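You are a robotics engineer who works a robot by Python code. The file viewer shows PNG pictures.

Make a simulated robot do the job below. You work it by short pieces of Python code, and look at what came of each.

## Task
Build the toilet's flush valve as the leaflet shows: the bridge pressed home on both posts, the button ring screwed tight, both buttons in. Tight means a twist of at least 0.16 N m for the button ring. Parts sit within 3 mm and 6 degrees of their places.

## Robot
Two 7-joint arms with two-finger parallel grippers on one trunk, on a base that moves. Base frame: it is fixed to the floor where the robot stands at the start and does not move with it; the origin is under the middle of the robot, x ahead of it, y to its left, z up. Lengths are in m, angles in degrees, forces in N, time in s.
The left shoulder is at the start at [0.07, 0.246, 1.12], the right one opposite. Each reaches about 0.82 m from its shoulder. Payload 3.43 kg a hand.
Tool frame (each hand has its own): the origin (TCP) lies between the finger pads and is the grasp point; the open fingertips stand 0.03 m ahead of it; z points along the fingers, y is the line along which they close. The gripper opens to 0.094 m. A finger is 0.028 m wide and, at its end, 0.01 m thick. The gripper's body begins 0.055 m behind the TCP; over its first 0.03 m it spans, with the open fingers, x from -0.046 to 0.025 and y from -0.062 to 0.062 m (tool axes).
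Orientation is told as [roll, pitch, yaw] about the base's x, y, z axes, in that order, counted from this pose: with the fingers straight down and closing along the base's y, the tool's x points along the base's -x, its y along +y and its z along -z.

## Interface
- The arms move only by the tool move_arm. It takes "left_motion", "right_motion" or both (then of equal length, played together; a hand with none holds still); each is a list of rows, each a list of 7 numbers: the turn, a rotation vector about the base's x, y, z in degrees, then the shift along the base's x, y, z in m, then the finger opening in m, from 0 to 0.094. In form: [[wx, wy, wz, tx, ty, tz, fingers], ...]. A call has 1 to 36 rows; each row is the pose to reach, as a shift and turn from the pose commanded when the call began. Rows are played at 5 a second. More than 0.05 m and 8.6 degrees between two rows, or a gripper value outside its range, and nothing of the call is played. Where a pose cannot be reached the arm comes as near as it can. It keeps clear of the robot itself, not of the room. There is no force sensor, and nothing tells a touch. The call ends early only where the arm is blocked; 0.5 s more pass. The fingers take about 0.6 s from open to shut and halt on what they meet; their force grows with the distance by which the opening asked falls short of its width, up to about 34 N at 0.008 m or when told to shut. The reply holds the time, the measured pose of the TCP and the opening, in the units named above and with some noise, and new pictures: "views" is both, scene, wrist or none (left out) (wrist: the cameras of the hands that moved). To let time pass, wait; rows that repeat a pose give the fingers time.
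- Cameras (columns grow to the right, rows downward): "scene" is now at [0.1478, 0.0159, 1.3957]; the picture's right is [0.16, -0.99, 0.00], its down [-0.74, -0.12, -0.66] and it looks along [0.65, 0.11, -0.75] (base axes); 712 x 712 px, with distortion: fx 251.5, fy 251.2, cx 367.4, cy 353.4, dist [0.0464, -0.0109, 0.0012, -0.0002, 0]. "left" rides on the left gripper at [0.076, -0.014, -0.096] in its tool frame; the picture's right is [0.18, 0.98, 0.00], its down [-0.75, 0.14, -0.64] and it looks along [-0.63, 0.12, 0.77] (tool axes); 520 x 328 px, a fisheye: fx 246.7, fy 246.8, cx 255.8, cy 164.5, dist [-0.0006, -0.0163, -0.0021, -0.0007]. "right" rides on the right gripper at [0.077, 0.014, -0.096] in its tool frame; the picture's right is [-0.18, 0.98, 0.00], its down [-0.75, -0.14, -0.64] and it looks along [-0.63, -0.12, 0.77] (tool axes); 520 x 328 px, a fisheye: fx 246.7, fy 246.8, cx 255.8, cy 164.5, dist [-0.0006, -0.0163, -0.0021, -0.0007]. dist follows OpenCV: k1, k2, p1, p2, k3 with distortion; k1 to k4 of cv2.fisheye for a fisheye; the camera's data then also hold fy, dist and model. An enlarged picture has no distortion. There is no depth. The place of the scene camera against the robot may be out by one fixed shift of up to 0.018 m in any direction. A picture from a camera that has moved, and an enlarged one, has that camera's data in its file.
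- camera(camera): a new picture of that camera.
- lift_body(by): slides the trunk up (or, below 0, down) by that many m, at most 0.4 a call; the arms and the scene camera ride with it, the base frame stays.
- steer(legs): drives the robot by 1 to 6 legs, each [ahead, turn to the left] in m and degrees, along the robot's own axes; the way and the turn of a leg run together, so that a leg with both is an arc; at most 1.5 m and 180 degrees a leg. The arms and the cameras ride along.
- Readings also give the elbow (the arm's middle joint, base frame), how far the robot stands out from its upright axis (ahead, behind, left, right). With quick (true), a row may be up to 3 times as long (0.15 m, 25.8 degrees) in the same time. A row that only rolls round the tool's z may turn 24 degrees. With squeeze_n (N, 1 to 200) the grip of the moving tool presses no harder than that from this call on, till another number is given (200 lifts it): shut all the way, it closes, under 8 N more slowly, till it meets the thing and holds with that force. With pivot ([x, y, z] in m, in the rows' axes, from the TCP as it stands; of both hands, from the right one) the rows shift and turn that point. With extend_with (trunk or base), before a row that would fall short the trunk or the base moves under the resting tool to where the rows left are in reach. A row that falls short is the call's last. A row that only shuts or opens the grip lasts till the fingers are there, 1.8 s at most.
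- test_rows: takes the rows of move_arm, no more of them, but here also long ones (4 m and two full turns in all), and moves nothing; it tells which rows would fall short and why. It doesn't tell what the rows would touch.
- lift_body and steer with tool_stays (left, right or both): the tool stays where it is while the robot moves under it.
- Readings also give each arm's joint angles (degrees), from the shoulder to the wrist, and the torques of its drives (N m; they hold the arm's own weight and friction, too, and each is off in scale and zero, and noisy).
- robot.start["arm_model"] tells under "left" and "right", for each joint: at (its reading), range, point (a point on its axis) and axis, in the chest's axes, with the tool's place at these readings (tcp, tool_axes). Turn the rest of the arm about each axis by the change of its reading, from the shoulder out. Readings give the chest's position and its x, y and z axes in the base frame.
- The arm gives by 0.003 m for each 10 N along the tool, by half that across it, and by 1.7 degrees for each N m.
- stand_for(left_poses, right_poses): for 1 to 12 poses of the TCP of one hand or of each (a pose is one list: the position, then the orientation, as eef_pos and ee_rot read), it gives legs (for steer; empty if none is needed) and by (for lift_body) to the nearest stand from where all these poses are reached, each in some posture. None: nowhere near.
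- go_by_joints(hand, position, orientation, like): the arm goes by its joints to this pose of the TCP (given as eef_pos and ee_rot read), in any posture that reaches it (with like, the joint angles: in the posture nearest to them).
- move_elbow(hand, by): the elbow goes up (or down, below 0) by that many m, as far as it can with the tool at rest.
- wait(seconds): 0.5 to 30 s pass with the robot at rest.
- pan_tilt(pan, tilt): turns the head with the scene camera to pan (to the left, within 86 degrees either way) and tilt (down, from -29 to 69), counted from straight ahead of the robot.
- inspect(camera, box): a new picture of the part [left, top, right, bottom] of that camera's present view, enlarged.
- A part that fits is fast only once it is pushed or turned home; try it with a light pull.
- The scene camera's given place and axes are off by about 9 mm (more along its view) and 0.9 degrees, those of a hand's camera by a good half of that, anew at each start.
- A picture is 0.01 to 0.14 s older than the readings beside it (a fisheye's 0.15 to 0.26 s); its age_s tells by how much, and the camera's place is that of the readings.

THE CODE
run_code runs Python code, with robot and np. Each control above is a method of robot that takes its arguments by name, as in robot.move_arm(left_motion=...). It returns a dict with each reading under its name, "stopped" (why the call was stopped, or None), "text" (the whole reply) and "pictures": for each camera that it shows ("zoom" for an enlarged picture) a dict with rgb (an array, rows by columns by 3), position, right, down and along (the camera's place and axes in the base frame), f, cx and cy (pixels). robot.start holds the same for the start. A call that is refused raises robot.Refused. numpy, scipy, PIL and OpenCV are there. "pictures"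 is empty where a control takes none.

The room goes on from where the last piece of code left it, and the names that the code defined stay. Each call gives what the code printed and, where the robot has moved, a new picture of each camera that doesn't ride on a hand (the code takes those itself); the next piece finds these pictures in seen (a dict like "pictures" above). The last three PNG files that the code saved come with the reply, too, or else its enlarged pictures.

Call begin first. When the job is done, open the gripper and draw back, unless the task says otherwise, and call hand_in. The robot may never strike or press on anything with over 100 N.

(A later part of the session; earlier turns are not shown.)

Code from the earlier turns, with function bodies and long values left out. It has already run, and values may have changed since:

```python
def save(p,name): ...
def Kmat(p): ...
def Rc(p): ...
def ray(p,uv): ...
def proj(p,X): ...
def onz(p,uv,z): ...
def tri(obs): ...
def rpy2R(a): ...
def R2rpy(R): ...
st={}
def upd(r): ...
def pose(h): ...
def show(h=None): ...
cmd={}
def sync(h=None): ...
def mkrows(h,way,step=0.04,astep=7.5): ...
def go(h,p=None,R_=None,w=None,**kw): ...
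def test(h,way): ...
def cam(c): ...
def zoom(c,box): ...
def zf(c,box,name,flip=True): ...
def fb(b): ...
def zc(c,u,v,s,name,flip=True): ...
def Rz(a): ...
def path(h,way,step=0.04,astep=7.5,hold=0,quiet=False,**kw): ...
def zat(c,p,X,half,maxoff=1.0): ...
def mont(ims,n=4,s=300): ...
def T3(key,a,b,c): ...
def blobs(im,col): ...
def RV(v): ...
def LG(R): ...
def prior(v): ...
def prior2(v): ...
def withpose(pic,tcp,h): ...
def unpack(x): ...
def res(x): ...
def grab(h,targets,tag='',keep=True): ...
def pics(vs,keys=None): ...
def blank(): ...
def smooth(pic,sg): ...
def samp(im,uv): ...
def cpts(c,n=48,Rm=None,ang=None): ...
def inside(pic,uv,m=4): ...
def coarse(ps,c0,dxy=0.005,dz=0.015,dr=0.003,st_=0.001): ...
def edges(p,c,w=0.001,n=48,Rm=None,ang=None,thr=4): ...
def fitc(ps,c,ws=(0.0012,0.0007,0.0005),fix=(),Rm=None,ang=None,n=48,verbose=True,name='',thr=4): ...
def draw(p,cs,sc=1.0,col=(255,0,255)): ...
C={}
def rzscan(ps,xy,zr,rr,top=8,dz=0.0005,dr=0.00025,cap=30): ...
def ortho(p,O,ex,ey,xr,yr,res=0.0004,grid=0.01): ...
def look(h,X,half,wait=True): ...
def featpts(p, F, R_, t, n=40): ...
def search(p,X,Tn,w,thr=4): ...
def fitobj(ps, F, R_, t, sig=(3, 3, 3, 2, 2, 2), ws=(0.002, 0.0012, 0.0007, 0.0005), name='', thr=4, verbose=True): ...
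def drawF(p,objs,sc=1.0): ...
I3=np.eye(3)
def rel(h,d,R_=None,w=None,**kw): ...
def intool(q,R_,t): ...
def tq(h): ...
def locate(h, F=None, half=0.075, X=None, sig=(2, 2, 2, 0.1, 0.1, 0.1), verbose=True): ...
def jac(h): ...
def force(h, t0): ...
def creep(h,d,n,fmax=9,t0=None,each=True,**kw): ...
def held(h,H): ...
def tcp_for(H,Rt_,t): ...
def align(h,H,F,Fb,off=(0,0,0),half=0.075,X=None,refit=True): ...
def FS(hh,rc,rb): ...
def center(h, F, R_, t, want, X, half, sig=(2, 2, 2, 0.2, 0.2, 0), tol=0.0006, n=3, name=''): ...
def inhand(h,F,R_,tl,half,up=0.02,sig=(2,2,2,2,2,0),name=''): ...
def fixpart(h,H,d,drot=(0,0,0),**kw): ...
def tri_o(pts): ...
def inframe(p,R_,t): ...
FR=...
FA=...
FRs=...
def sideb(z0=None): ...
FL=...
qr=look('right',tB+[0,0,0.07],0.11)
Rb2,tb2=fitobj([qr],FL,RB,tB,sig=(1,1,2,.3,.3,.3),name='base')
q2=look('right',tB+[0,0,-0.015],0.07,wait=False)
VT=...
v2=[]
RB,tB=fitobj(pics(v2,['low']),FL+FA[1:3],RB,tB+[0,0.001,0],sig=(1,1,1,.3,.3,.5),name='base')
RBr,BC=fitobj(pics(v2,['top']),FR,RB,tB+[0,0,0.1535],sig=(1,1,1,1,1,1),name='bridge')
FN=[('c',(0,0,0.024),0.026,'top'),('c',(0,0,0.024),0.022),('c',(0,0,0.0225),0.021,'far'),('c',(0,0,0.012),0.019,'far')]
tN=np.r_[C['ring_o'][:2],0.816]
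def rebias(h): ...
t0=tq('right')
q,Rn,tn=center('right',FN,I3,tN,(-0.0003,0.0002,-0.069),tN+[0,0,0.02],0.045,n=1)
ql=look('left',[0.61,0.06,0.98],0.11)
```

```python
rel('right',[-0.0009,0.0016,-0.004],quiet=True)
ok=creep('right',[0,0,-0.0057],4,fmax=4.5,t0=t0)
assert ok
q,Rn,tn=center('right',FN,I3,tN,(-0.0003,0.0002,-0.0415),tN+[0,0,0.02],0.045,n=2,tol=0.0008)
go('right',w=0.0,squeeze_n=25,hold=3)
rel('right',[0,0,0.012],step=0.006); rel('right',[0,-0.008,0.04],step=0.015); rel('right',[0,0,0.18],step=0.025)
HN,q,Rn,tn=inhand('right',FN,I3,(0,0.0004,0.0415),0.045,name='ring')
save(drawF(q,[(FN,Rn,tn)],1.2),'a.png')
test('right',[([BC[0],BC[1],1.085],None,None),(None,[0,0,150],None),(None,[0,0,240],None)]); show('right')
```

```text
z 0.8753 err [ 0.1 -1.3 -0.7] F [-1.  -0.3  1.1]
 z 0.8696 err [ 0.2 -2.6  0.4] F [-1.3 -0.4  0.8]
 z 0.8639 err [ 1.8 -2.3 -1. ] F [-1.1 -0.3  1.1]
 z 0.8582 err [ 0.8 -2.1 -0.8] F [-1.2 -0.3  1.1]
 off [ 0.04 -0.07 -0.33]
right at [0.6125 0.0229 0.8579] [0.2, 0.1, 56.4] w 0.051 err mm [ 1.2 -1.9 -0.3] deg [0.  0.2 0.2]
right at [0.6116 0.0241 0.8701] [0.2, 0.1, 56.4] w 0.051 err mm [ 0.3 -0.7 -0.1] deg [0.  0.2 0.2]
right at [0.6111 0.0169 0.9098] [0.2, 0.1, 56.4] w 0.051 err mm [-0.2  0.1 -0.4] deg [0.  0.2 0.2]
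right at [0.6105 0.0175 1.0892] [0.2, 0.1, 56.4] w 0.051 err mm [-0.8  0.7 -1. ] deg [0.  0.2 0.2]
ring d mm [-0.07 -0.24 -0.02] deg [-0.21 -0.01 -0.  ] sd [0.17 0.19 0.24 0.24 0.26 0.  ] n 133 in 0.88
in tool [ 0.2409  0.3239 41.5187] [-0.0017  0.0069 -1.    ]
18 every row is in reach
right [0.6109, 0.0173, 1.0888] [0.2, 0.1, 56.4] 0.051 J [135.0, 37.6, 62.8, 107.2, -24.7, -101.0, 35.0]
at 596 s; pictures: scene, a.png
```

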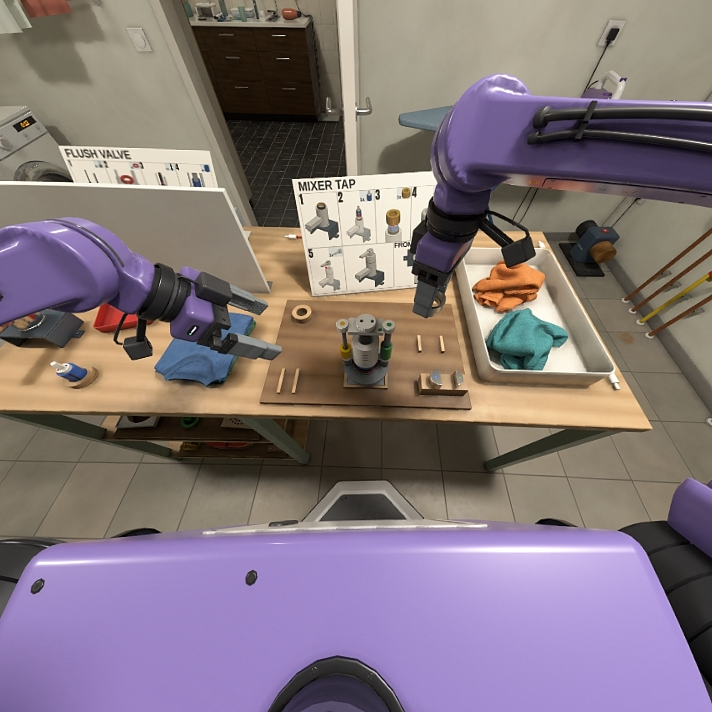

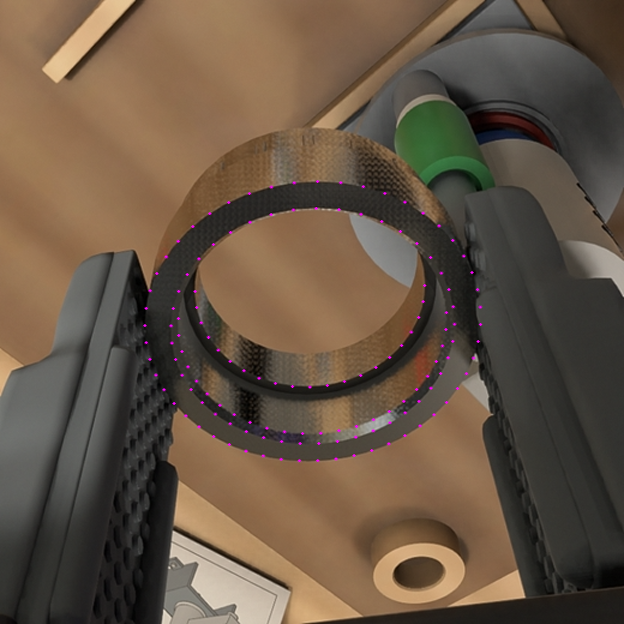

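```python
go('right',[BC[0],BC[1],1.09],step=0.025)
path('right',[(None,rpy2R([0,0,140]),None),(None,rpy2R([0,0,225]),None)],astep=12)
go('right',[BC[0],BC[1],1.0117+0.0415+0.006],step=0.01); show('right')
FRt=FR[3:]+[('l',(-0.018,-0.034,-0.0035),(-0.018,0.034,-0.0035)),('l',(0.018,-0.034,-0.0035),(0.018,0.034,-0.0035))]+FR[1:3]
def ringalign(H):
    q=look('right',BC+[0,0,0.012],0.06); Rb,tb=fitobj([q],FRt,RBr,BC,sig=(1.5,1.5,1.5,.15,.15,.3),name='bridge'); T_=q['T']
    Ro,to=fitobj([q],FN,T_[1]@H[0],T_[0]+T_[1]@H[1],sig=(.4,.4,.4,.3,.3,0),ws=(0.001,0.0006),name='ring')
    d=tb+[0,0,0.0088]-to; print('boss top - ring bottom',np.round(d*1e3,2),'ring axis',np.round(np.degrees(Ro[:2,2]),2),'tool axis',np.round(np.degrees(-T_[1][:2,2]),2))
    return drawF(q,[(FRt,Rb,tb),(FN,Ro,to)],1.25),d,Ro,to-tb
FNs=FN[:2]+[('c',(0,0,0.012),0.026,'near'),('c',(0,0,0),0.0252,'near')]
def ringside(z0,verbose=True):
    ql=look('left',BC+[0,0,0.012],0.055); Rb2,tb2=fitobj([ql],FRs[3:],RBr,BC,sig=(1,1,1,.15,.15,.3),name='bridge',verbose=verbose)
    Ro2,to2=fitobj([ql],FNs,I3,tb2+[0,0,z0],sig=(.7,.7,2,1,1,0),name='ring side',verbose=verbose); print('ring bottom - bridge origin',np.round((to2-tb2)*1e3,2),'axis',np.round(np.degrees(Ro2[:2,2]),2))
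    return drawF(ql,[(FRs[3:],Rb2,tb2),(FNs,Ro2,to2)],1.25)[::-1,::-1].copy(),to2-tb2
a,d,Ro,r_=ringalign(HN); b,_=ringside(r_[2]); save(np.hstack([a,b]),'a.png')
```

```text
right at [0.6069 0.1291 1.0898] [-0.1, -0.1, 56.3] w 0.051 err mm [-0.7  2.1 -0.2] deg [ 0.  -0.1  0.1]
right at [0.6084 0.125  1.0896] [-0.1, 0.0, -135.3] w 0.051 err mm [ 0.8 -2.  -0.4] deg [ 0.1  0.1 -0.3]
right at [0.6083 0.1254 1.0587] [-0.1, 0.0, -134.8] w 0.051 err mm [ 0.7 -1.6 -0.5] deg [0.1 0.1 0.2]
right [0.6083, 0.1254, 1.0587] [-0.1, 0.0, -134.8] 0.051 J [91.5, 21.7, 106.5, 99.1, -35.0, -135.5, -95.3]
bridge d mm [-0.94  1.55  0.7 ] deg [ 0.01 -0.    0.03] sd [0.1  0.07 0.23 0.13 0.14 0.09] n 104 in 0.8
ring d mm [0.01 0.04 0.01] deg [-0.02 -0.04  0.  ] sd [0.14 0.11 0.17 0.18 0.18 0.  ] n 132 in 0.87
boss top - ring bottom [-0.85  2.1  -4.98] ring axis [ 0.24 -0.38] tool axis [ 0.07 -0.06]
bridge d mm [-0.71 -0.96  0.01] deg [-0.04  0.03 -0.02] sd [0.24 0.67 0.23 0.08 0.15 0.14] n 105 in 0.61
ring side d mm [-0.14 -0.11  0.32] deg [0.32 0.19 0.  ] sd [0.39 0.6  0.16 0.25 0.35 0.  ] n 60 in 0.4
ring bottom - bridge origin [-0.14 -0.11 14.11] axis [ 0.19 -0.32]
at 604 s; pictures: scene, a.png
```

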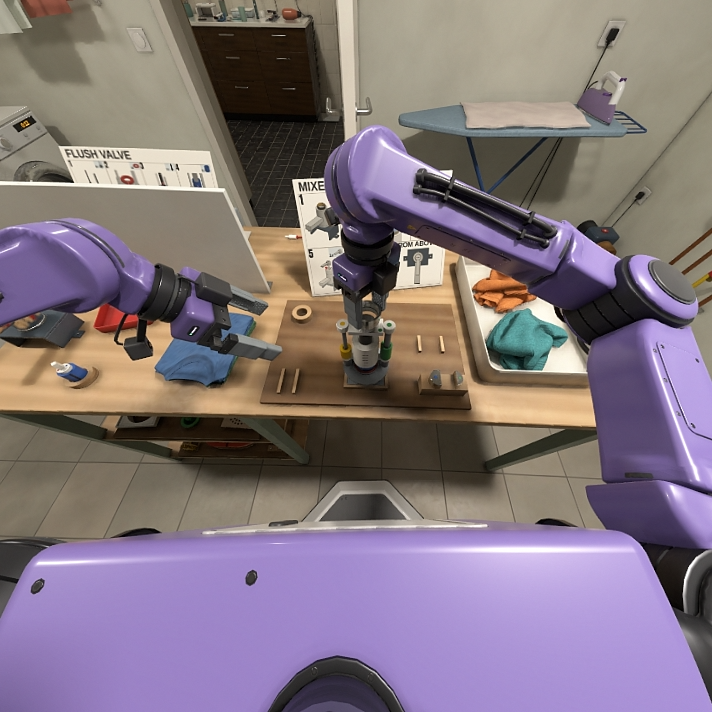

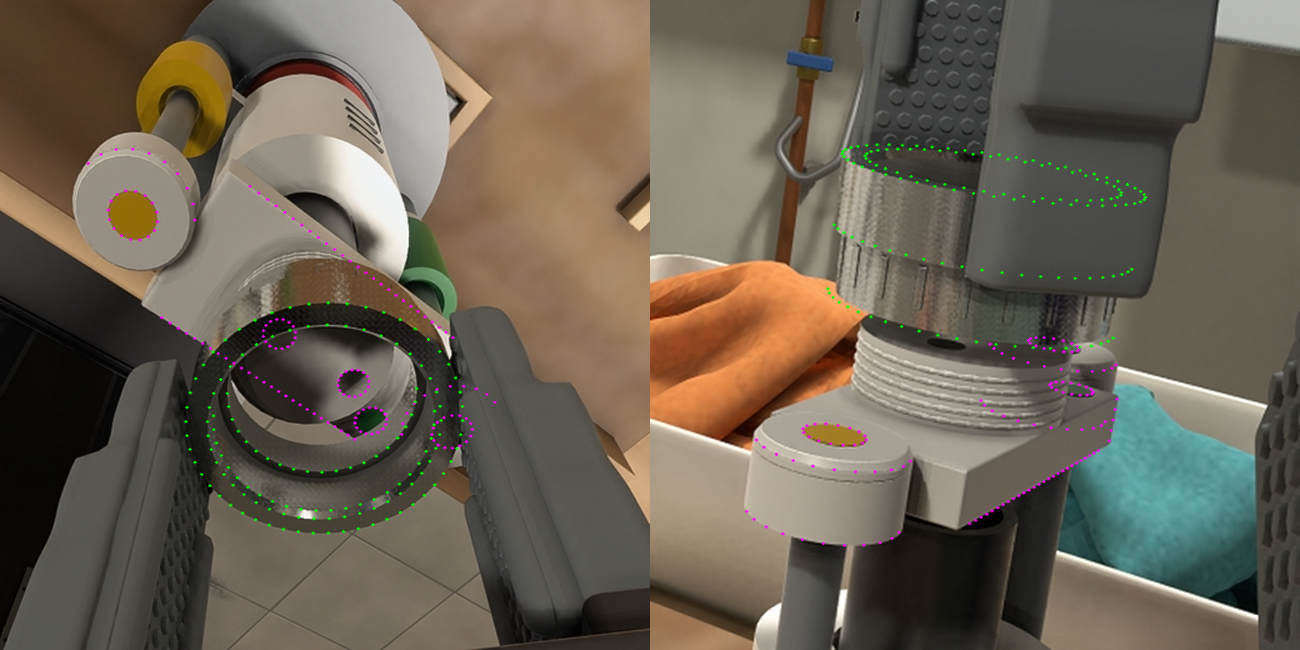

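```python
print(st['robot x, y, heading'],st['chest position'],st['chest axes'])
rel('right',[0,0,0.008],quiet=True)
def turn(h,a,dz=0.0,dxy=(0,0),astep=10,**kw):
    p_,R_=cmd[h]; n=int(np.ceil(abs(a)/80)); way=[(p_+np.r_[dxy,dz]*(i+1)/n,Rz(a*(i+1)/n)@R_,None) for i in range(n)]
    return path(h,way,astep=astep,quiet=True,**kw)
def state(h):
    p=cam(h); v={'h':h,'full':p,'cmd':cmd[h],'read':pose(h)}; return (prior(v)[0]+v['read'][0])/2
for a in [-30]*9+[90,90,90]:
    turn('right',a); upd(robot.wait(seconds=0.5)); e=(state('right')-cmd['right'][0])*1e3
    print(st['right_ee_rot'],np.round(e,1),st['right_joint angles'],st['right_joint torques'][-1],np.round(st['chest position'],4))
blank()
```

```text
[0.1619, 0.1382, 0.9] [0.1653, 0.1385, 1.1342] [[0.9999, 0.0163, -0.0001], [-0.0163, 0.9999, -0.0001], [0.0001, 0.0001, 1.0]]
[0.1, -0.1, -164.8] [ 0.7 -0.2 -1.3] [99.6, 22.6, 99.5, 98.1, -34.0, -127.1, -71.8] -0.19 [0.1649 0.1366 1.1324]
[-0.1, -0.2, 164.8] [ 1.5  0.2 -0. ] [104.3, 23.4, 93.8, 98.4, -34.5, -120.1, -46.6] -0.18 [0.1653 0.1376 1.1365]
[0.0, 0.1, 135.1] [ 0.9  0.9 -3.3] [110.9, 23.4, 86.7, 98.6, -33.5, -112.5, -22.4] -0.17 [0.1652 0.1376 1.136 ]
[-0.1, 0.1, 105.1] [ 0.5 -0.7 -2.5] [116.7, 22.8, 80.4, 98.7, -32.0, -106.3, 2.8] -0.18 [0.1653 0.1376 1.1362]
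[0.1, 0.1, 75.1] [ 0.4 -0.1 -2. ] [122.6, 21.5, 74.2, 98.5, -29.4, -100.6, 28.0] -0.16 [0.1639 0.1372 1.1352]
[0.0, 0.2, 45.3] [-0.2  0.4 -1.6] [129.1, 19.3, 67.0, 98.6, -26.0, -94.1, 51.8] -0.17 [0.1655 0.1388 1.1372]
[-0.1, 0.2, 15.0] [-0.4 -0.8 -0.8] [135.2, 16.5, 60.5, 98.3, -21.4, -88.8, 76.1] -0.18 [0.1644 0.1369 1.1333]
[-0.1, 0.3, -14.7] [ 0.2 -2.2 -0.6] [141.5, 12.6, 53.4, 98.4, -15.7, -83.1, 98.6] -0.19 [0.1636 0.1373 1.1363]
[-0.3, 0.2, -44.9] [ 0.  -0.9 -1.1] [146.7, 8.3, 47.5, 98.3, -9.5, -78.7, 122.2] -0.17 [0.1637 0.1372 1.1358]
[-0.1, 0.2, 45.0] [ 0.7 -0.8 -1. ] [128.8, 19.5, 67.4, 98.6, -26.2, -94.6, 52.5] -0.13 [0.1647 0.1378 1.1369]
[0.0, 0.0, 135.0] [ 0.4 -0.7 -0.5] [110.6, 23.4, 87.2, 98.5, -33.3, -113.2, -21.8] -0.12 [0.1644 0.1373 1.136 ]
[0.0, 0.1, -135.1] [-0.6  0.1 -0.7] [91.9, 21.5, 106.5, 98.9, -34.4, -135.8, -94.7] -0.13 [0.1637 0.1364 1.1397]
at 628 s; pictures: scene, n.png
```

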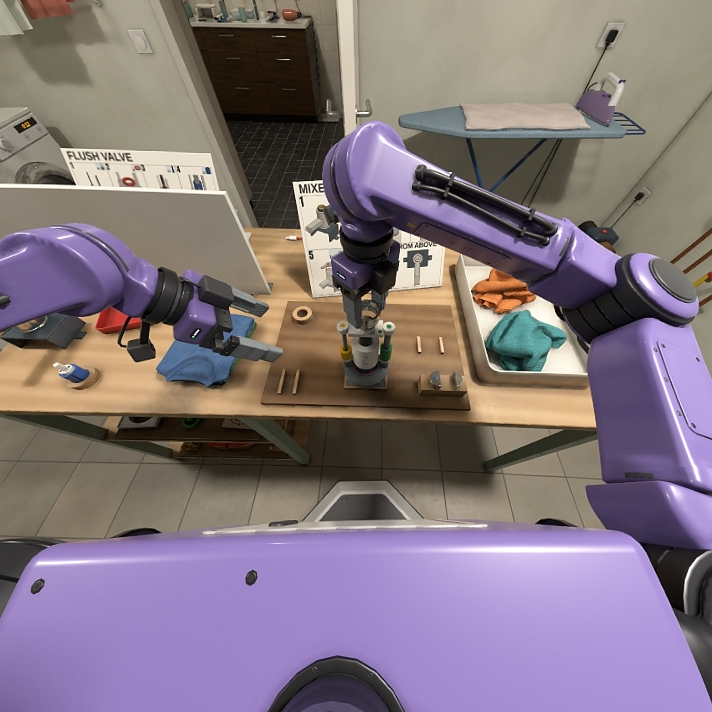

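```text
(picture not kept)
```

```python
rel('right',[0,0,-0.009],quiet=True,step=0.004)
a,d,Ro,r_=ringalign(HN); rel('right',[d[0],d[1],d[2]+0.0025],quiet=True)
a,d,Ro,r_=ringalign(HN); rel('right',[d[0]*0.7,d[1]*0.7,-0.0005],quiet=True); t0=tq('right'); ztouch=cmd['right'][0][2]+0.0005+d[2]; print('touch expected',ztouch,t0)
creep('right',[0,0,-0.001],10,fmax=4,t0=t0)
a,d,Ro,r_=ringalign(HN); b,_=ringside(r_[2]); save(np.hstack([a,b]),'a.png')
```

```text
bridge d mm [-0.64  1.28  0.24] deg [ 0.03 -0.    0.08] sd [0.11 0.08 0.25 0.14 0.14 0.09] n 105 in 0.71
ring d mm [-0.    0.05 -0.02] deg [-0.02 -0.04 -0.  ] sd [0.13 0.11 0.17 0.18 0.18 0.  ] n 126 in 0.9
boss top - ring bottom [-0.64  1.63 -4.77] ring axis [ 0.16 -0.32] tool axis [-0.01  0.01]
bridge d mm [-1.06  0.75  0.64] deg [ 0.02 -0.    0.05] sd [0.11 0.08 0.24 0.14 0.14 0.1 ] n 101 in 0.69
ring d mm [0.06 0.06 0.02] deg [-0.01 -0.11 -0.  ] sd [0.14 0.12 0.17 0.18 0.18 0.  ] n 127 in 0.91
boss top - ring bottom [ 0.09 -0.32 -1.86] ring axis [ 0.18 -0.31] tool axis [0.09 0.03]
touch expected 1.0540678060503577 [16.76 -0.87  6.6  -0.6   0.09 -0.07 -0.16]
 z 1.0544 err [ 0.8 -2.7 -2.1] F [ 0.6  1.1 -1.1]
 z 1.0534 err [ 0.9 -2.5 -1.3] F [ 0.   0.3 -0.4]
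 z 1.0524 err [ 0.4 -1.3 -1.5] F [ 0.1  0.7 -0.6]
 z 1.0514 err [ 1.  -1.1 -1.9] F [-0.2 -0.1 -0.5]
 z 1.0504 err [ 1.2 -0.6 -1.4] F [-0.   0.6 -0.4]
 z 1.0494 err [ 1.1 -0.5 -0.5] F [-0.2  0.2 -0.2]
 z 1.0484 err [ 1.7 -1.2 -0.7] F [-1.4  0.  -0. ]
 z 1.0474 err [ 1.7 -1.2  0.3] F [-1.5  0.4 -0.7]
 z 1.0464 err [ 1.3 -1.2  1.4] F [-1.5  1.1 -2.9]
 z 1.0454 err [ 1.2 -1.2  2.4] F [-2.   1.  -4.8]
 contact
bridge d mm [-1.01  0.72 -0.1 ] deg [-0.01 -0.    0.08] sd [0.11 0.08 0.24 0.14 0.14 0.1 ] n 107 in 0.59
ring d mm [ 0.05  0.03 -0.03] deg [-0.01 -0.16  0.  ] sd [0.13 0.11 0.17 0.18 0.18 0.  ] n 133 in 0.88
boss top - ring bottom [ 0.01 -0.09  5.92] ring axis [-0.21 -0.31] tool axis [-0.25  0.02]
bridge d mm [-1.59 -0.79  0.24] deg [-0.09  0.04 -0.03] sd [0.23 0.66 0.23 0.08 0.14 0.13] n 94 in 0.71
ring side d mm [-0.06 -0.47  0.16] deg [-0.16  0.33 -0.  ] sd [0.37 0.58 0.19 0.27 0.28 0.  ] n 54 in 0.69
ring bottom - bridge origin [-0.06 -0.47  3.04] axis [0.33 0.16]
at 639 s; pictures: scene, a.png
```

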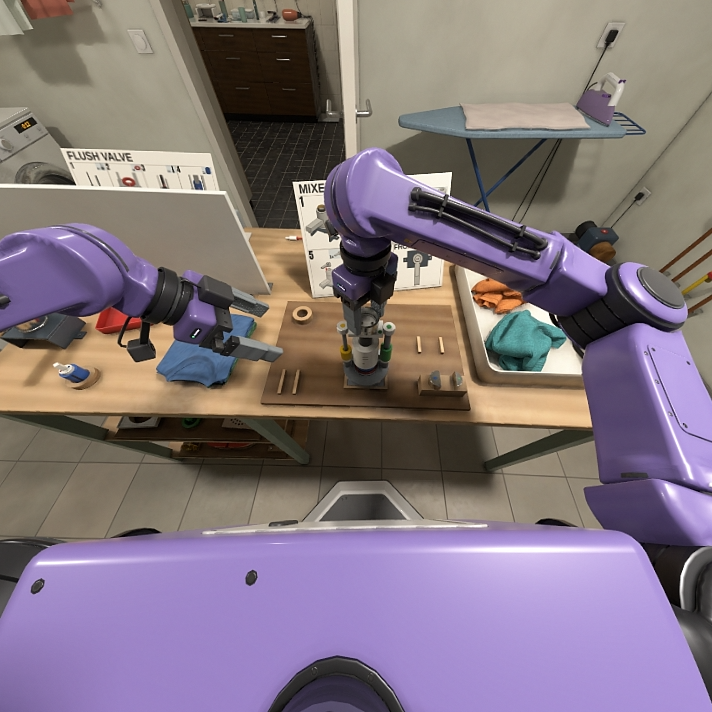

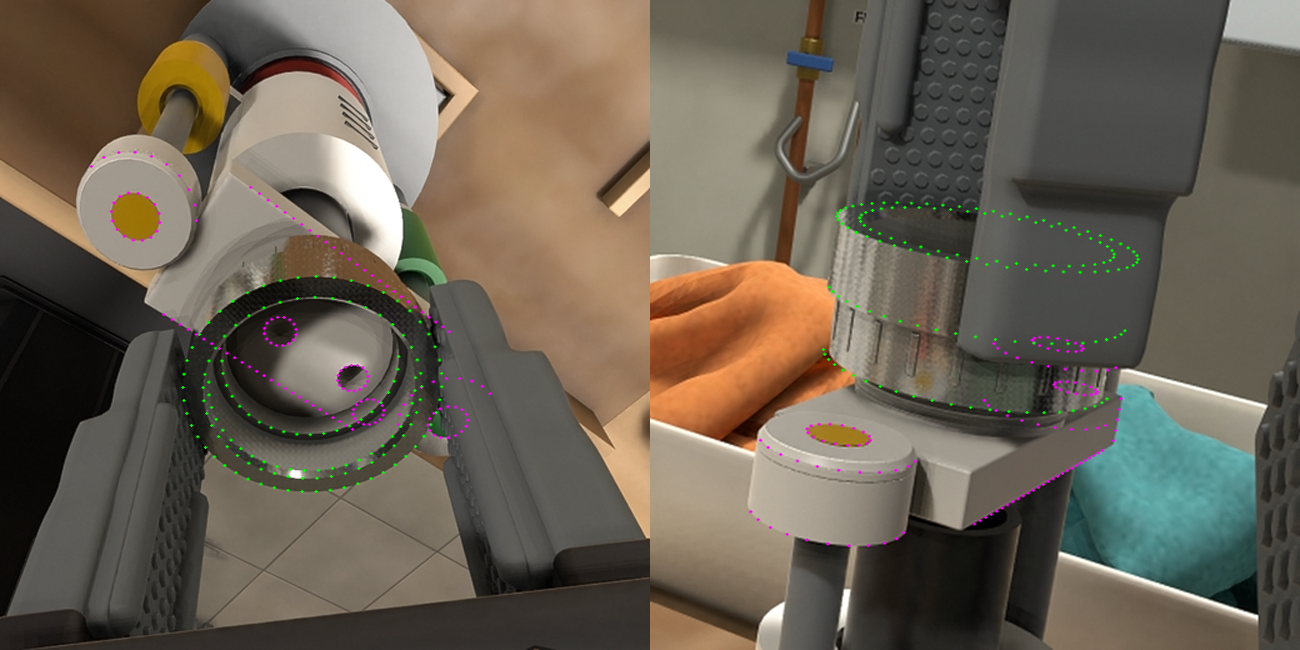

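```python
T7=-0.155; total=0.0
def screw(n,a=-15,pitch=0.003,lim=0.13,pre=0.002):
    global total
    for i in range(n):
        zr=pose('right')[0][2]; ez=zr-cmd['right'][0][2]
        dz=pitch*a/360+0.25*(ez-pre)
        turn('right',a,dz=dz,astep=8); total-=a; t7=tq('right')[6]-T7
        pm,Rm=pose('right'); ea=np.degrees(LG(Rm@cmd['right'][1].T))
        print('%4d z %.4f err'%(total,pm[2]),np.round((pm-cmd['right'][0])*1e3,1),np.round(ea,1),'t7 %.2f'%t7,'J7',st['right_joint angles'][6],'w',st['right_width'])
        if abs(t7)>lim: print('torque'); return False
    return True
screw(9)
a,d,Ro,r_=ringalign(HN); b,_=ringside(r_[2]); save(np.hstack([a,b]),'a.png')
```

```text
15 z 1.0472 err [-2.6 -0.8  1.9] [-0.2 -0.5  0.1] t7 0.07 J7 -82.8 w 0.051
  30 z 1.0480 err [-1.  -1.2  2.9] [-0.1 -0.3  0.4] t7 0.04 J7 -71.6 w 0.051
  45 z 1.0478 err [-0.7 -1.2  2.6] [-0.1 -0.4  0.2] t7 0.04 J7 -58.9 w 0.051
  60 z 1.0477 err [-0.9 -1.1  2.5] [-0.1 -0.2  0.4] t7 0.04 J7 -47.3 w 0.051
  75 z 1.0463 err [ 1.3 -1.2  1.1] [-0.1  0.   0.3] t7 0.07 J7 -34.4 w 0.051
  90 z 1.0463 err [ 0.9 -1.4  1.4] [ 0.  -0.1  0.1] t7 0.07 J7 -21.6 w 0.051
 105 z 1.0476 err [-0. -1.  3.] [-0.2 -0.2  0.1] t7 0.02 J7 -8.5 w 0.051
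 120 z 1.0475 err [ 0.3 -1.2  2.8] [ 0.  -0.1 -0. ] t7 0.04 J7 3.3 w 0.051
 135 z 1.0474 err [-0.  -0.8  2.6] [ 0.1 -0.3  0.4] t7 0.04 J7 15.9 w 0.051
bridge d mm [-0.89  1.24 -0.13] deg [-0.01 -0.03  0.05] sd [0.05 0.08 0.2  0.14 0.14 0.08] n 118 in 0.73
ring d mm [ 0.03 -0.02 -0.08] deg [-0.02  0.17  0.  ] sd [0.07 0.16 0.17 0.18 0.18 0.  ] n 135 in 0.87
boss top - ring bottom [-0.04 -0.04  6.74] ring axis [-0.4   0.04] tool axis [-0.18 -0.08]
bridge d mm [-0.97 -0.99  0.07] deg [0.01 0.01 0.09] sd [0.23 0.64 0.22 0.08 0.14 0.14] n 100 in 0.71
ring side d mm [-0.05 -0.35  0.18] deg [ 0.02 -0.19  0.  ] sd [0.24 0.53 0.11 0.11 0.13 0.  ] n 104 in 0.72
ring bottom - bridge origin [-0.05 -0.35  2.24] axis [-0.19 -0.02]
at 649 s; pictures: scene, a.png
```

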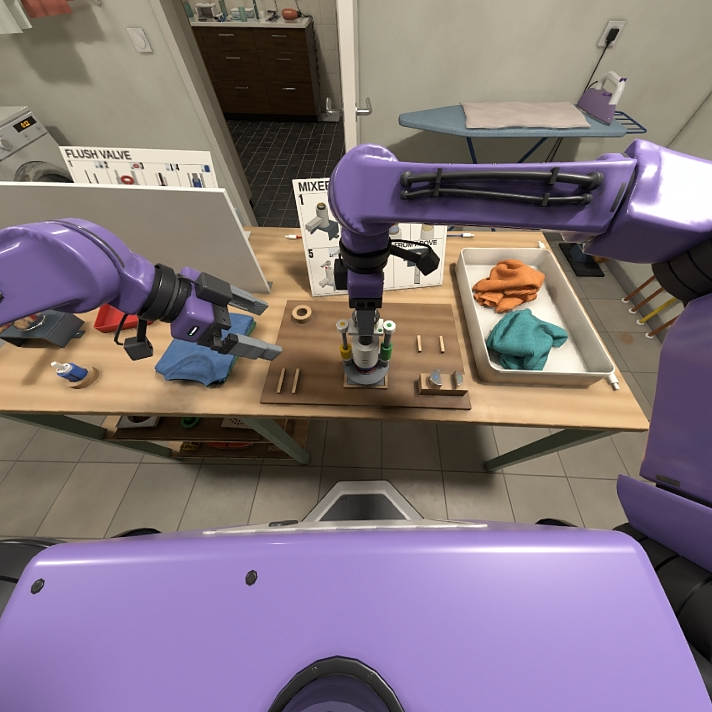

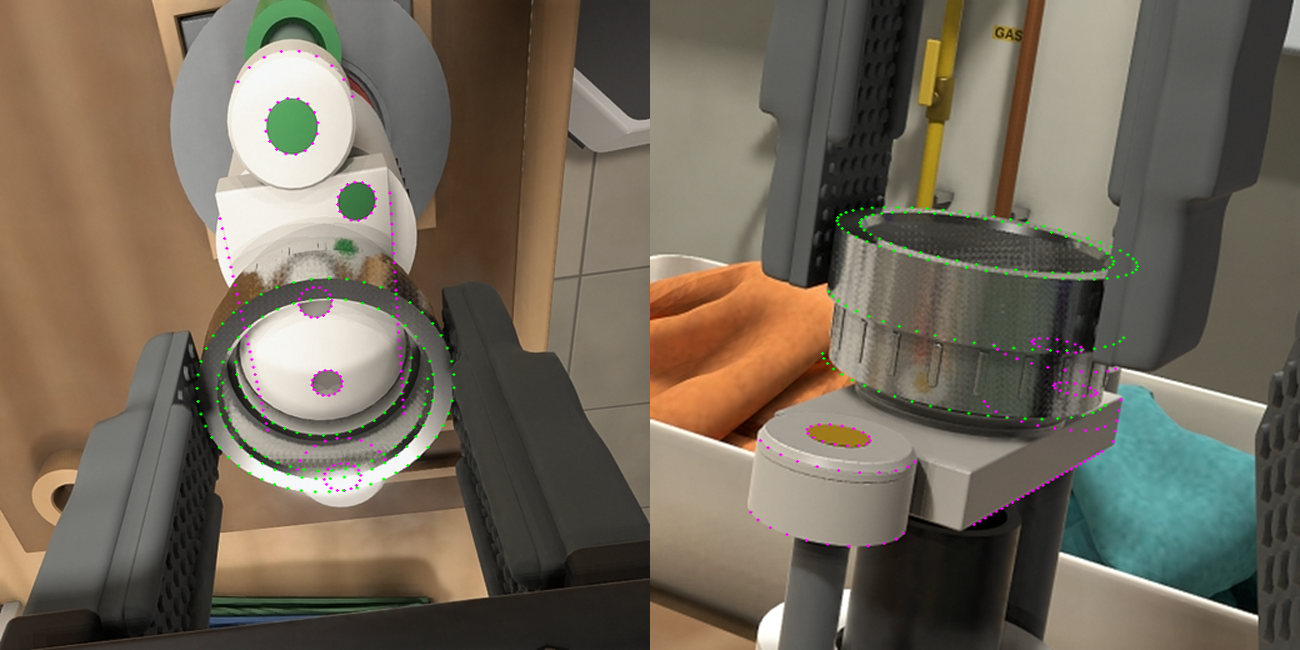

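```python
ok=screw(7,a=-20,pitch=0.002)
a,d,Ro,r_=ringalign(HN)
def regrip(back=270):
    global HN
    rel('right',[0,0,0.003],quiet=True); go('right',w=0.066,hold=2,quiet=True)
    turn('right',back,astep=12)
    for i in range(2):
        q=look('right',BC+[0,0,0.015],0.06); Rb,tb=fitobj([q],FRt,RBr,BC,sig=(1.5,1.5,1.5,.15,.15,.3),verbose=False)
        Ro,to=fitobj([q],FN,I3,tb+[0,0,zring],sig=(.4,.4,1,.3,.3,0),verbose=False); T_=q['T']
        d=to-(T_[0]+T_[1]@[0.0002,0.0003,0.0415]); print(' regrip off',np.round(d*1e3,2),'ring z',round((to-tb)[2]*1e3,2),'valve',np.round((tb-BC)*1e3,1))
        if np.linalg.norm(d)<0.0007: break
        rel('right',d*0.85,quiet=True)
    go('right',w=0.0,squeeze_n=25,hold=3,quiet=True); rel('right',[0,0,-0.0025],quiet=True); print(' t7',round(tq('right')[6]-T7,2),'w',st['right_width'],st['right_joint angles'])
zring=r_[2]; print(zring)
if ok: regrip(275)
a,d,Ro,r_=ringalign(HN); b,_=ringside(r_[2]); save(np.hstack([a,b]),'a.png')
```

```text
155 z 1.0473 err [-0.  -0.8  2.4] [ 0.  -0.2  0.4] t7 0.04 J7 32.7 w 0.051
 175 z 1.0473 err [ 1.  -1.9  2.4] [0.1 0.  0.4] t7 0.07 J7 49.5 w 0.051
 195 z 1.0472 err [ 1.  -1.5  2.3] [-0.1  0.1  0.2] t7 0.05 J7 65.7 w 0.051
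 215 z 1.0463 err [-1.  -1.3  1.5] [ 0.  -0.1  0.3] t7 0.07 J7 81.7 w 0.051
 235 z 1.0458 err [ 0.8 -0.9  1.2] [ 0.2  0.2 -0. ] t7 0.05 J7 97.4 w 0.051
 255 z 1.0461 err [-0.6 -2.5  1.8] [0.3 0.1 0.2] t7 0.04 J7 112.9 w 0.051
 275 z 1.0460 err [-1.  -2.4  1.9] [ 0.3 -0.2  0.1] t7 0.04 J7 128.0 w 0.051
bridge d mm [-0.98  0.86 -0.32] deg [ 0.   -0.02 -0.02] sd [0.09 0.09 0.22 0.13 0.14 0.1 ] n 121 in 0.61
ring d mm [-0.04  0.07  0.1 ] deg [ 0.03 -0.16  0.  ] sd [0.1  0.14 0.17 0.18 0.18 0.  ] n 129 in 0.94
boss top - ring bottom [ 0.2  -0.21  7.08] ring axis [-0.04 -0.18] tool axis [-0.25 -0.32]
0.0017167358569993851
 regrip off [ 1.19  0.57 -1.  ] ring z 1.42 valve [-0.4  1.2  0.1]
 regrip off [0.87 0.33 0.07] ring z 1.45 valve [0.5 1.2 0.2]
 t7 0.04 w 0.0511 [89.1, 21.5, 106.4, 99.9, -38.2, -134.4, -95.4]
bridge d mm [-0.4   0.88 -0.13] deg [-0.01 -0.02  0.04] sd [0.11 0.08 0.22 0.13 0.14 0.1 ] n 107 in 0.7
ring d mm [-0.57 -0.59  0.51] deg [ 0.05 -0.26 -0.  ] sd [0.14 0.12 0.18 0.19 0.18 0.  ] n 130 in 0.86
boss top - ring bottom [-0.04 -0.2   7.3 ] ring axis [-0.07 -0.43] tool axis [-0.02 -0.02]
bridge d mm [-0.84 -0.8   0.04] deg [-0.05  0.04  0.01] sd [0.24 0.67 0.24 0.09 0.14 0.15] n 87 in 0.75
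ring side d mm [-0.89 -0.83  0.36] deg [-0.99  0.6   0.  ] sd [0.35 0.55 0.18 0.22 0.29 0.  ] n 56 in 0.7
ring bottom - bridge origin [-0.89 -0.83  1.86] axis [0.6  0.99]
at 670 s; pictures: scene, a.png
```

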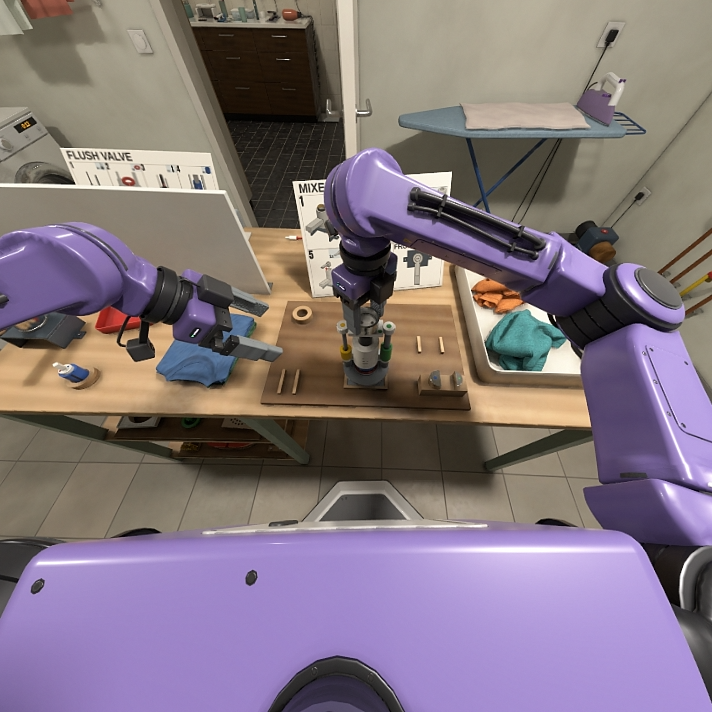

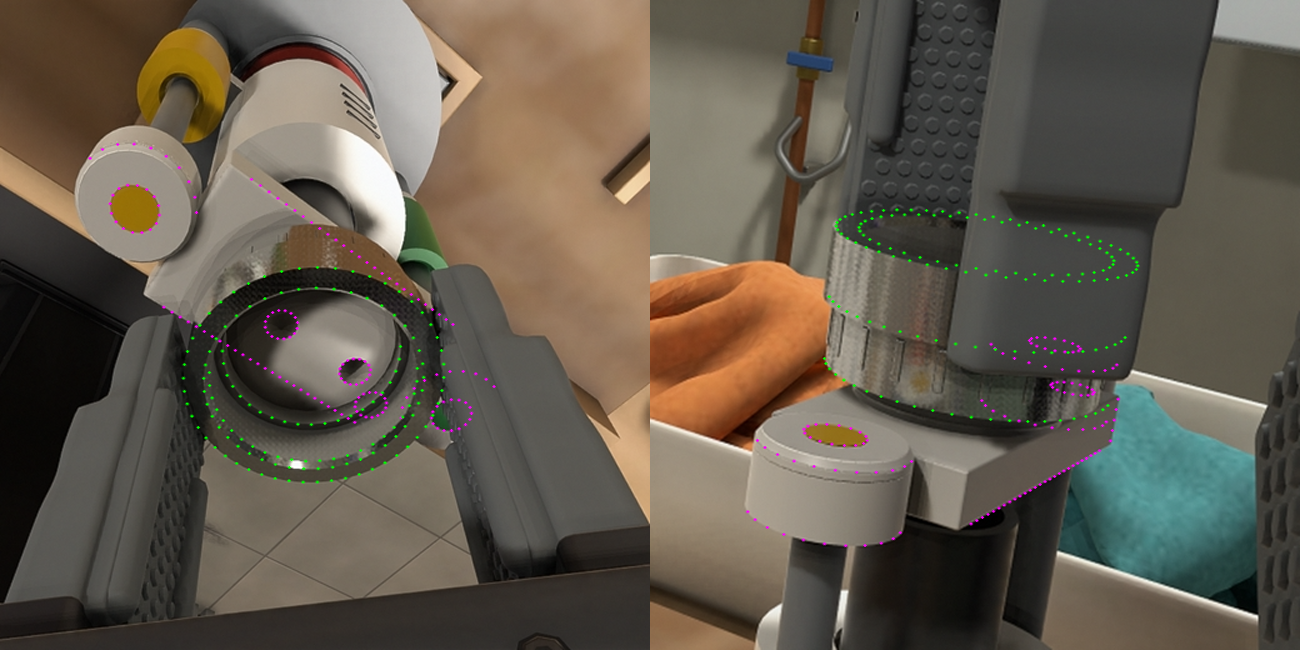

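```python
def ringz():
    global zring
    q=look('right',BC+[0,0,0.012],0.06); Rb,tb=fitobj([q],FRt,RBr,BC,sig=(1.5,1.5,1.5,.15,.15,.3),verbose=False)
    Ro,to=fitobj([q],FN,I3,tb+[0,0,zring],sig=(.4,.4,1.5,.3,.3,0),verbose=False); zring=(to-tb)[2]; print('ring z',round(zring*1e3,2)); return drawF(q,[(FRt,Rb,tb),(FN,Ro,to)],1.25)
zring=0.00145
for k_ in range(2):
    ok=screw(11,a=-25,pitch=0.002)
    zring-=0.0015; a=ringz()
    if not ok: break
    regrip(275)
b,_=ringside(zring); save(np.hstack([a,b]),'a.png')
```

```text
300 z 1.0459 err [-0.2 -2.1  2.2] [0.  0.  0.4] t7 0.05 J7 -76.0 w 0.0511
 325 z 1.0446 err [-0.2 -1.9  1. ] [ 0.1 -0.1  0.3] t7 0.05 J7 -55.5 w 0.0511
 350 z 1.0445 err [-0.3 -1.8  1.3] [0.  0.  0.4] t7 0.04 J7 -33.9 w 0.0511
 375 z 1.0445 err [-0.5 -1.5  1.6] [-0.2 -0.   0.2] t7 0.04 J7 -12.7 w 0.0511
 400 z 1.0439 err [-2.5 -1.7  1.2] [-0.3 -0.2  0.3] t7 0.05 J7 8.0 w 0.0511
 425 z 1.0437 err [-2.8 -2.2  1.4] [-0.2 -0.1  0.3] t7 0.07 J7 28.8 w 0.0511
 450 z 1.0436 err [-3.  -1.8  1.6] [-0.3 -0.   0.4] t7 0.07 J7 49.9 w 0.0511
 475 z 1.0443 err [-1.8 -1.2  2.5] [-0.3 -0.   0.3] t7 0.05 J7 70.2 w 0.0511
 500 z 1.0440 err [-1.9 -1.4  2.2] [-0.1  0.1  0.4] t7 0.05 J7 89.9 w 0.0511
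 525 z 1.0439 err [-1.9 -1.1  2.2] [-0.1 -0.  -0. ] t7 0.05 J7 110.4 w 0.0511
 550 z 1.0438 err [-1.5 -0.8  2.2] [-0.1  0.1  0.3] t7 0.07 J7 129.1 w 0.0511
ring z -0.01
 regrip off [-0.34 -1.05 -0.06] ring z -0.17 valve [-0.3  1.   0. ]
 regrip off [ 0.52 -0.1   0.11] ring z -0.1 valve [ 0.3  0.9 -0. ]
 t7 -0.04 w 0.0509 [89.3, 21.5, 106.6, 99.8, -37.5, -134.8, -95.2]
 575 z 1.0431 err [-1.4 -1.2  1.4] [ 0.2 -0.2  0.2] t7 0.05 J7 -75.9 w 0.0509
 600 z 1.0430 err [-1.4 -1.3  1.6] [ 0.1 -0.3  0.3] t7 0.04 J7 -55.5 w 0.0509
 625 z 1.0434 err [-1.7 -1.3  2.2] [-0.1 -0.4  0.2] t7 0.04 J7 -34.9 w 0.0509
 650 z 1.0433 err [-1.6 -1.1  2.2] [-0.1 -0.3  0.3] t7 0.05 J7 -13.2 w 0.0509
 675 z 1.0432 err [-1.2 -1.4  2.2] [-0.3 -0.2  0.3] t7 0.04 J7 7.3 w 0.0509
 700 z 1.0436 err [-0.6 -1.2  2.7] [-0.1 -0.1  0.4] t7 0.05 J7 28.0 w 0.0509
 725 z 1.0435 err [-0.4 -1.3  2.5] [-0.3 -0.1  0.1] t7 0.07 J7 49.6 w 0.0509
 750 z 1.0434 err [-0.6 -1.3  2.5] [-0.2 -0.1  0.1] t7 0.05 J7 69.7 w 0.0509
 775 z 1.0433 err [-0.6 -1.4  2.4] [-0.1 -0.   0.4] t7 0.07 J7 89.5 w 0.0509
 800 z 1.0432 err [-0.9 -1.6  2.3] [-0.1 -0.2 -0. ] t7 0.07 J7 109.0 w 0.0509
 825 z 1.0418 err [ 0.9 -1.2  1. ] [-0.1  0.   0.3] t7 0.05 J7 127.5 w 0.0509
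ring z -1.52
 regrip off [-0.62  0.14 -0.92] ring z -1.49 valve [ 0.8  0.6 -0.4]
 regrip off [0.36 0.11 0.14] ring z -1.54 valve [0.6 0.7 0.6]
 t7 -0.02 w 0.0504 [90.2, 21.7, 106.4, 99.7, -37.0, -134.7, -95.5]
bridge d mm [ 0.28 -0.62  0.25] deg [ 0.01  0.03 -0.46] sd [0.27 0.7  0.26 0.09 0.15 0.14] n 83 in 0.77
ring side d mm [-0.35 -0.62 -0.05] deg [-0.37  0.74 -0.  ] sd [0.36 0.58 0.19 0.25 0.27 0.  ] n 60 in 0.63
ring bottom - bridge origin [-0.35 -0.62 -1.57] axis [0.74 0.37]
at 723 s; pictures: scene, a.png
```

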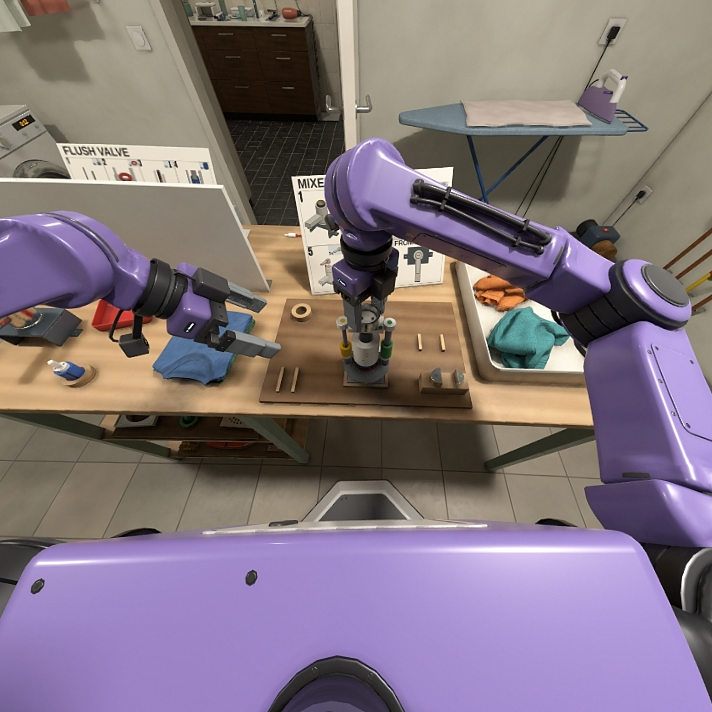

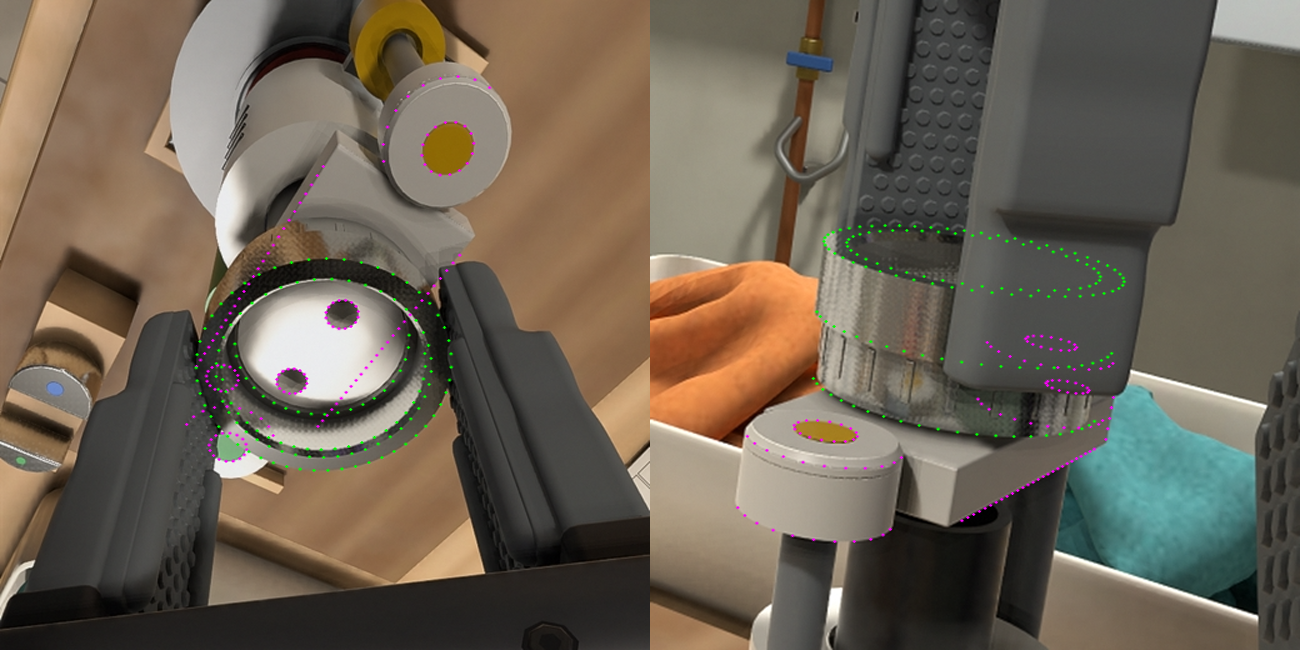

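```python
go('right',w=0.0,squeeze_n=10,hold=2)
ok=screw(6,a=-25,pitch=0.002,lim=0.11) and screw(25,a=-5,pitch=0.002,lim=0.12)
zring-=0.0013; a=ringz(); b,_=ringside(zring); save(np.hstack([a,b]),'a.png')
```

```text
right at [0.6079 0.1259 1.0427] [0.1, 0.3, -135.0] w 0.0506 err mm [-0.1 -2.5  2.2] deg [ 0.1 -0.3 -0. ]
 850 z 1.0426 err [-0.3 -2.3  2.2] [ 0.1 -0.2  0.2] t7 0.05 J7 -75.8 w 0.0506
 875 z 1.0414 err [ 0.  -2.   1.1] [-0.  -0.5  0.3] t7 0.07 J7 -55.3 w 0.0506
 900 z 1.0413 err [ 0.1 -1.9  1.3] [-0.1 -0.3  0.2] t7 0.04 J7 -34.9 w 0.0506
 925 z 1.0411 err [ 0.2 -1.6  1.4] [-0.2 -0.3  0.2] t7 0.05 J7 -14.1 w 0.0506
 950 z 1.0409 err [ 0.5 -1.6  1.5] [-0.2 -0.1  0.3] t7 0.04 J7 7.3 w 0.0506
 975 z 1.0420 err [ 0.9 -1.3  2.9] [-0.3 -0.2  0.4] t7 0.05 J7 28.0 w 0.0506
 980 z 1.0420 err [ 0.8 -1.3  2.7] [-0.2 -0.2  0.3] t7 0.04 J7 32.0 w 0.0506
 985 z 1.0419 err [ 1.2 -1.4  2.4] [-0.2 -0.2  0.4] t7 0.07 J7 36.5 w 0.0506
 990 z 1.0418 err [ 1.2 -1.4  2.3] [-0.2 -0.1  0.3] t7 0.05 J7 40.5 w 0.0506
 995 z 1.0418 err [ 1.2 -1.4  2.2] [-0.2 -0.2  0.4] t7 0.05 J7 44.2 w 0.0506
1000 z 1.0418 err [ 1.3 -1.5  2.2] [-0.1 -0.2  0.2] t7 0.07 J7 48.1 w 0.0506
1005 z 1.0418 err [ 1.3 -1.5  2.2] [-0.1 -0.2  0.3] t7 0.05 J7 52.9 w 0.0506
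1010 z 1.0418 err [ 1.1 -1.5  2.2] [-0.2 -0.3  0.3] t7 0.05 J7 56.7 w 0.0506
1015 z 1.0417 err [ 1.2 -1.5  2. ] [-0.2 -0.3  0.3] t7 0.07 J7 60.6 w 0.0506
1020 z 1.0417 err [ 1.2 -1.6  2.1] [-0.3 -0.3  0.3] t7 0.07 J7 64.4 w 0.0506
1025 z 1.0416 err [ 1.4 -1.6  2. ] [-0.  -0.1  0.3] t7 0.07 J7 69.0 w 0.0506
1030 z 1.0416 err [ 1.2 -1.6  2. ] [-0.2 -0.3  0.3] t7 0.05 J7 72.7 w 0.0506
1035 z 1.0416 err [ 1.1 -1.7  2. ] [-0.2 -0.1  0.1] t7 0.05 J7 76.8 w 0.0506
1040 z 1.0416 err [ 1.3 -1.8  2.1] [-0.2 -0.1  0.2] t7 0.04 J7 81.3 w 0.0506
1045 z 1.0415 err [ 1.3 -1.8  2. ] [-0.2 -0.   0.3] t7 0.04 J7 85.0 w 0.0506
1050 z 1.0415 err [ 1.1 -1.8  2. ] [-0.3 -0.2  0.5] t7 0.05 J7 88.7 w 0.0506
1055 z 1.0412 err [ 1.7 -1.8  1.7] [-0.2 -0.1 -0.1] t7 0.07 J7 92.6 w 0.0506
1060 z 1.0412 err [ 1.4 -1.8  1.8] [-0.2 -0.2  0.3] t7 0.10 J7 96.1 w 0.0506
1065 z 1.0411 err [ 1.7 -1.9  1.8] [-0.3 -0.1  0.5] t7 0.17 J7 100.6 w 0.0506
torque
ring z -2.88
bridge d mm [ 0.22 -0.87  0.03] deg [ 0.17  0.01 -0.4 ] sd [0.24 0.63 0.22 0.08 0.14 0.13] n 93 in 0.76
ring side d mm [-0.63  0.22 -0.08] deg [-0.1   0.29  0.  ] sd [0.28 0.61 0.16 0.18 0.28 0.  ] n 66 in 0.64
ring bottom - bridge origin [-0.63  0.22 -2.96] axis [0.29 0.1 ]
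at 746 s; pictures: scene, a.png
```

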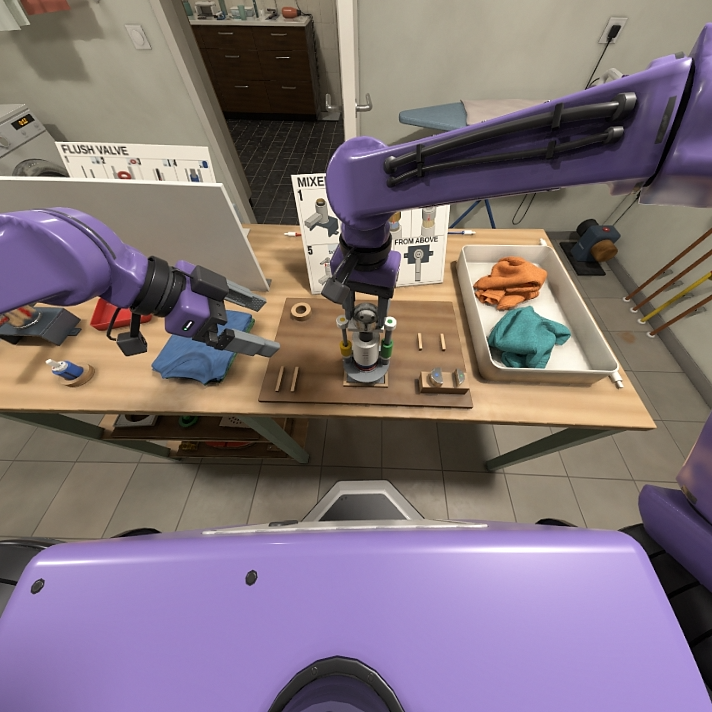

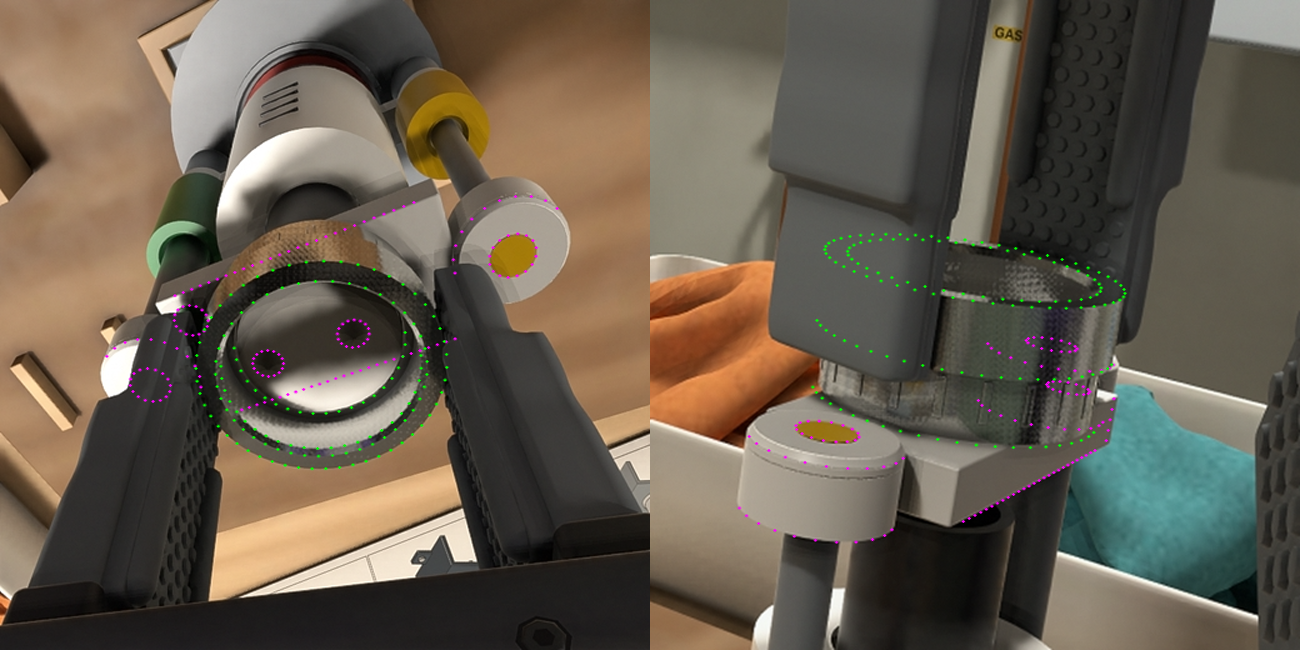

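```python
go('right',w=0.0,squeeze_n=16,hold=2,quiet=True); print(tq('right')[6]-T7)
ok=screw(8,a=-3,pitch=0.002,lim=0.295)
a=ringz(); b,_=ringside(zring); ql=look('left',tB+[0,0,0.0],0.075,wait=False); save(np.hstack([b,drawF(ql,[],1.25)[::-1,::-1]]),'a.png')
```

```text
0.11499999999999999
1068 z 1.0411 err [ 1.3 -1.9  1.9] [-0.1 -0.1  0.7] t7 0.17 J7 102.7 w 0.0506
1071 z 1.0411 err [ 1.6 -1.9  1.9] [-0.3 -0.2  0.9] t7 0.23 J7 104.7 w 0.0506
1074 z 1.0411 err [ 1.5 -2.1  2. ] [-0.  -0.1  0.8] t7 0.23 J7 106.8 w 0.0506
1077 z 1.0410 err [ 1.6 -2.   1.9] [-0.2 -0.1  0.9] t7 0.27 J7 108.8 w 0.0506
1080 z 1.0410 err [ 1.6 -2.   1.9] [-0.  -0.1  1. ] t7 0.27 J7 110.9 w 0.0506
1083 z 1.0410 err [ 1.4 -2.   2. ] [-0.3 -0.1  0.9] t7 0.30 J7 113.2 w 0.0506
torque
ring z -2.73
bridge d mm [ 0.15 -1.05 -0.02] deg [ 0.22 -0.01 -0.44] sd [0.23 0.64 0.22 0.07 0.14 0.13] n 93 in 0.76
ring side d mm [-0.59 -0.09 -0.24] deg [0.02 0.05 0.  ] sd [0.22 0.59 0.14 0.13 0.18 0.  ] n 85 in 0.62
ring bottom - bridge origin [-0.59 -0.09 -2.98] axis [ 0.05 -0.02]
at 751 s; pictures: scene, a.png
```

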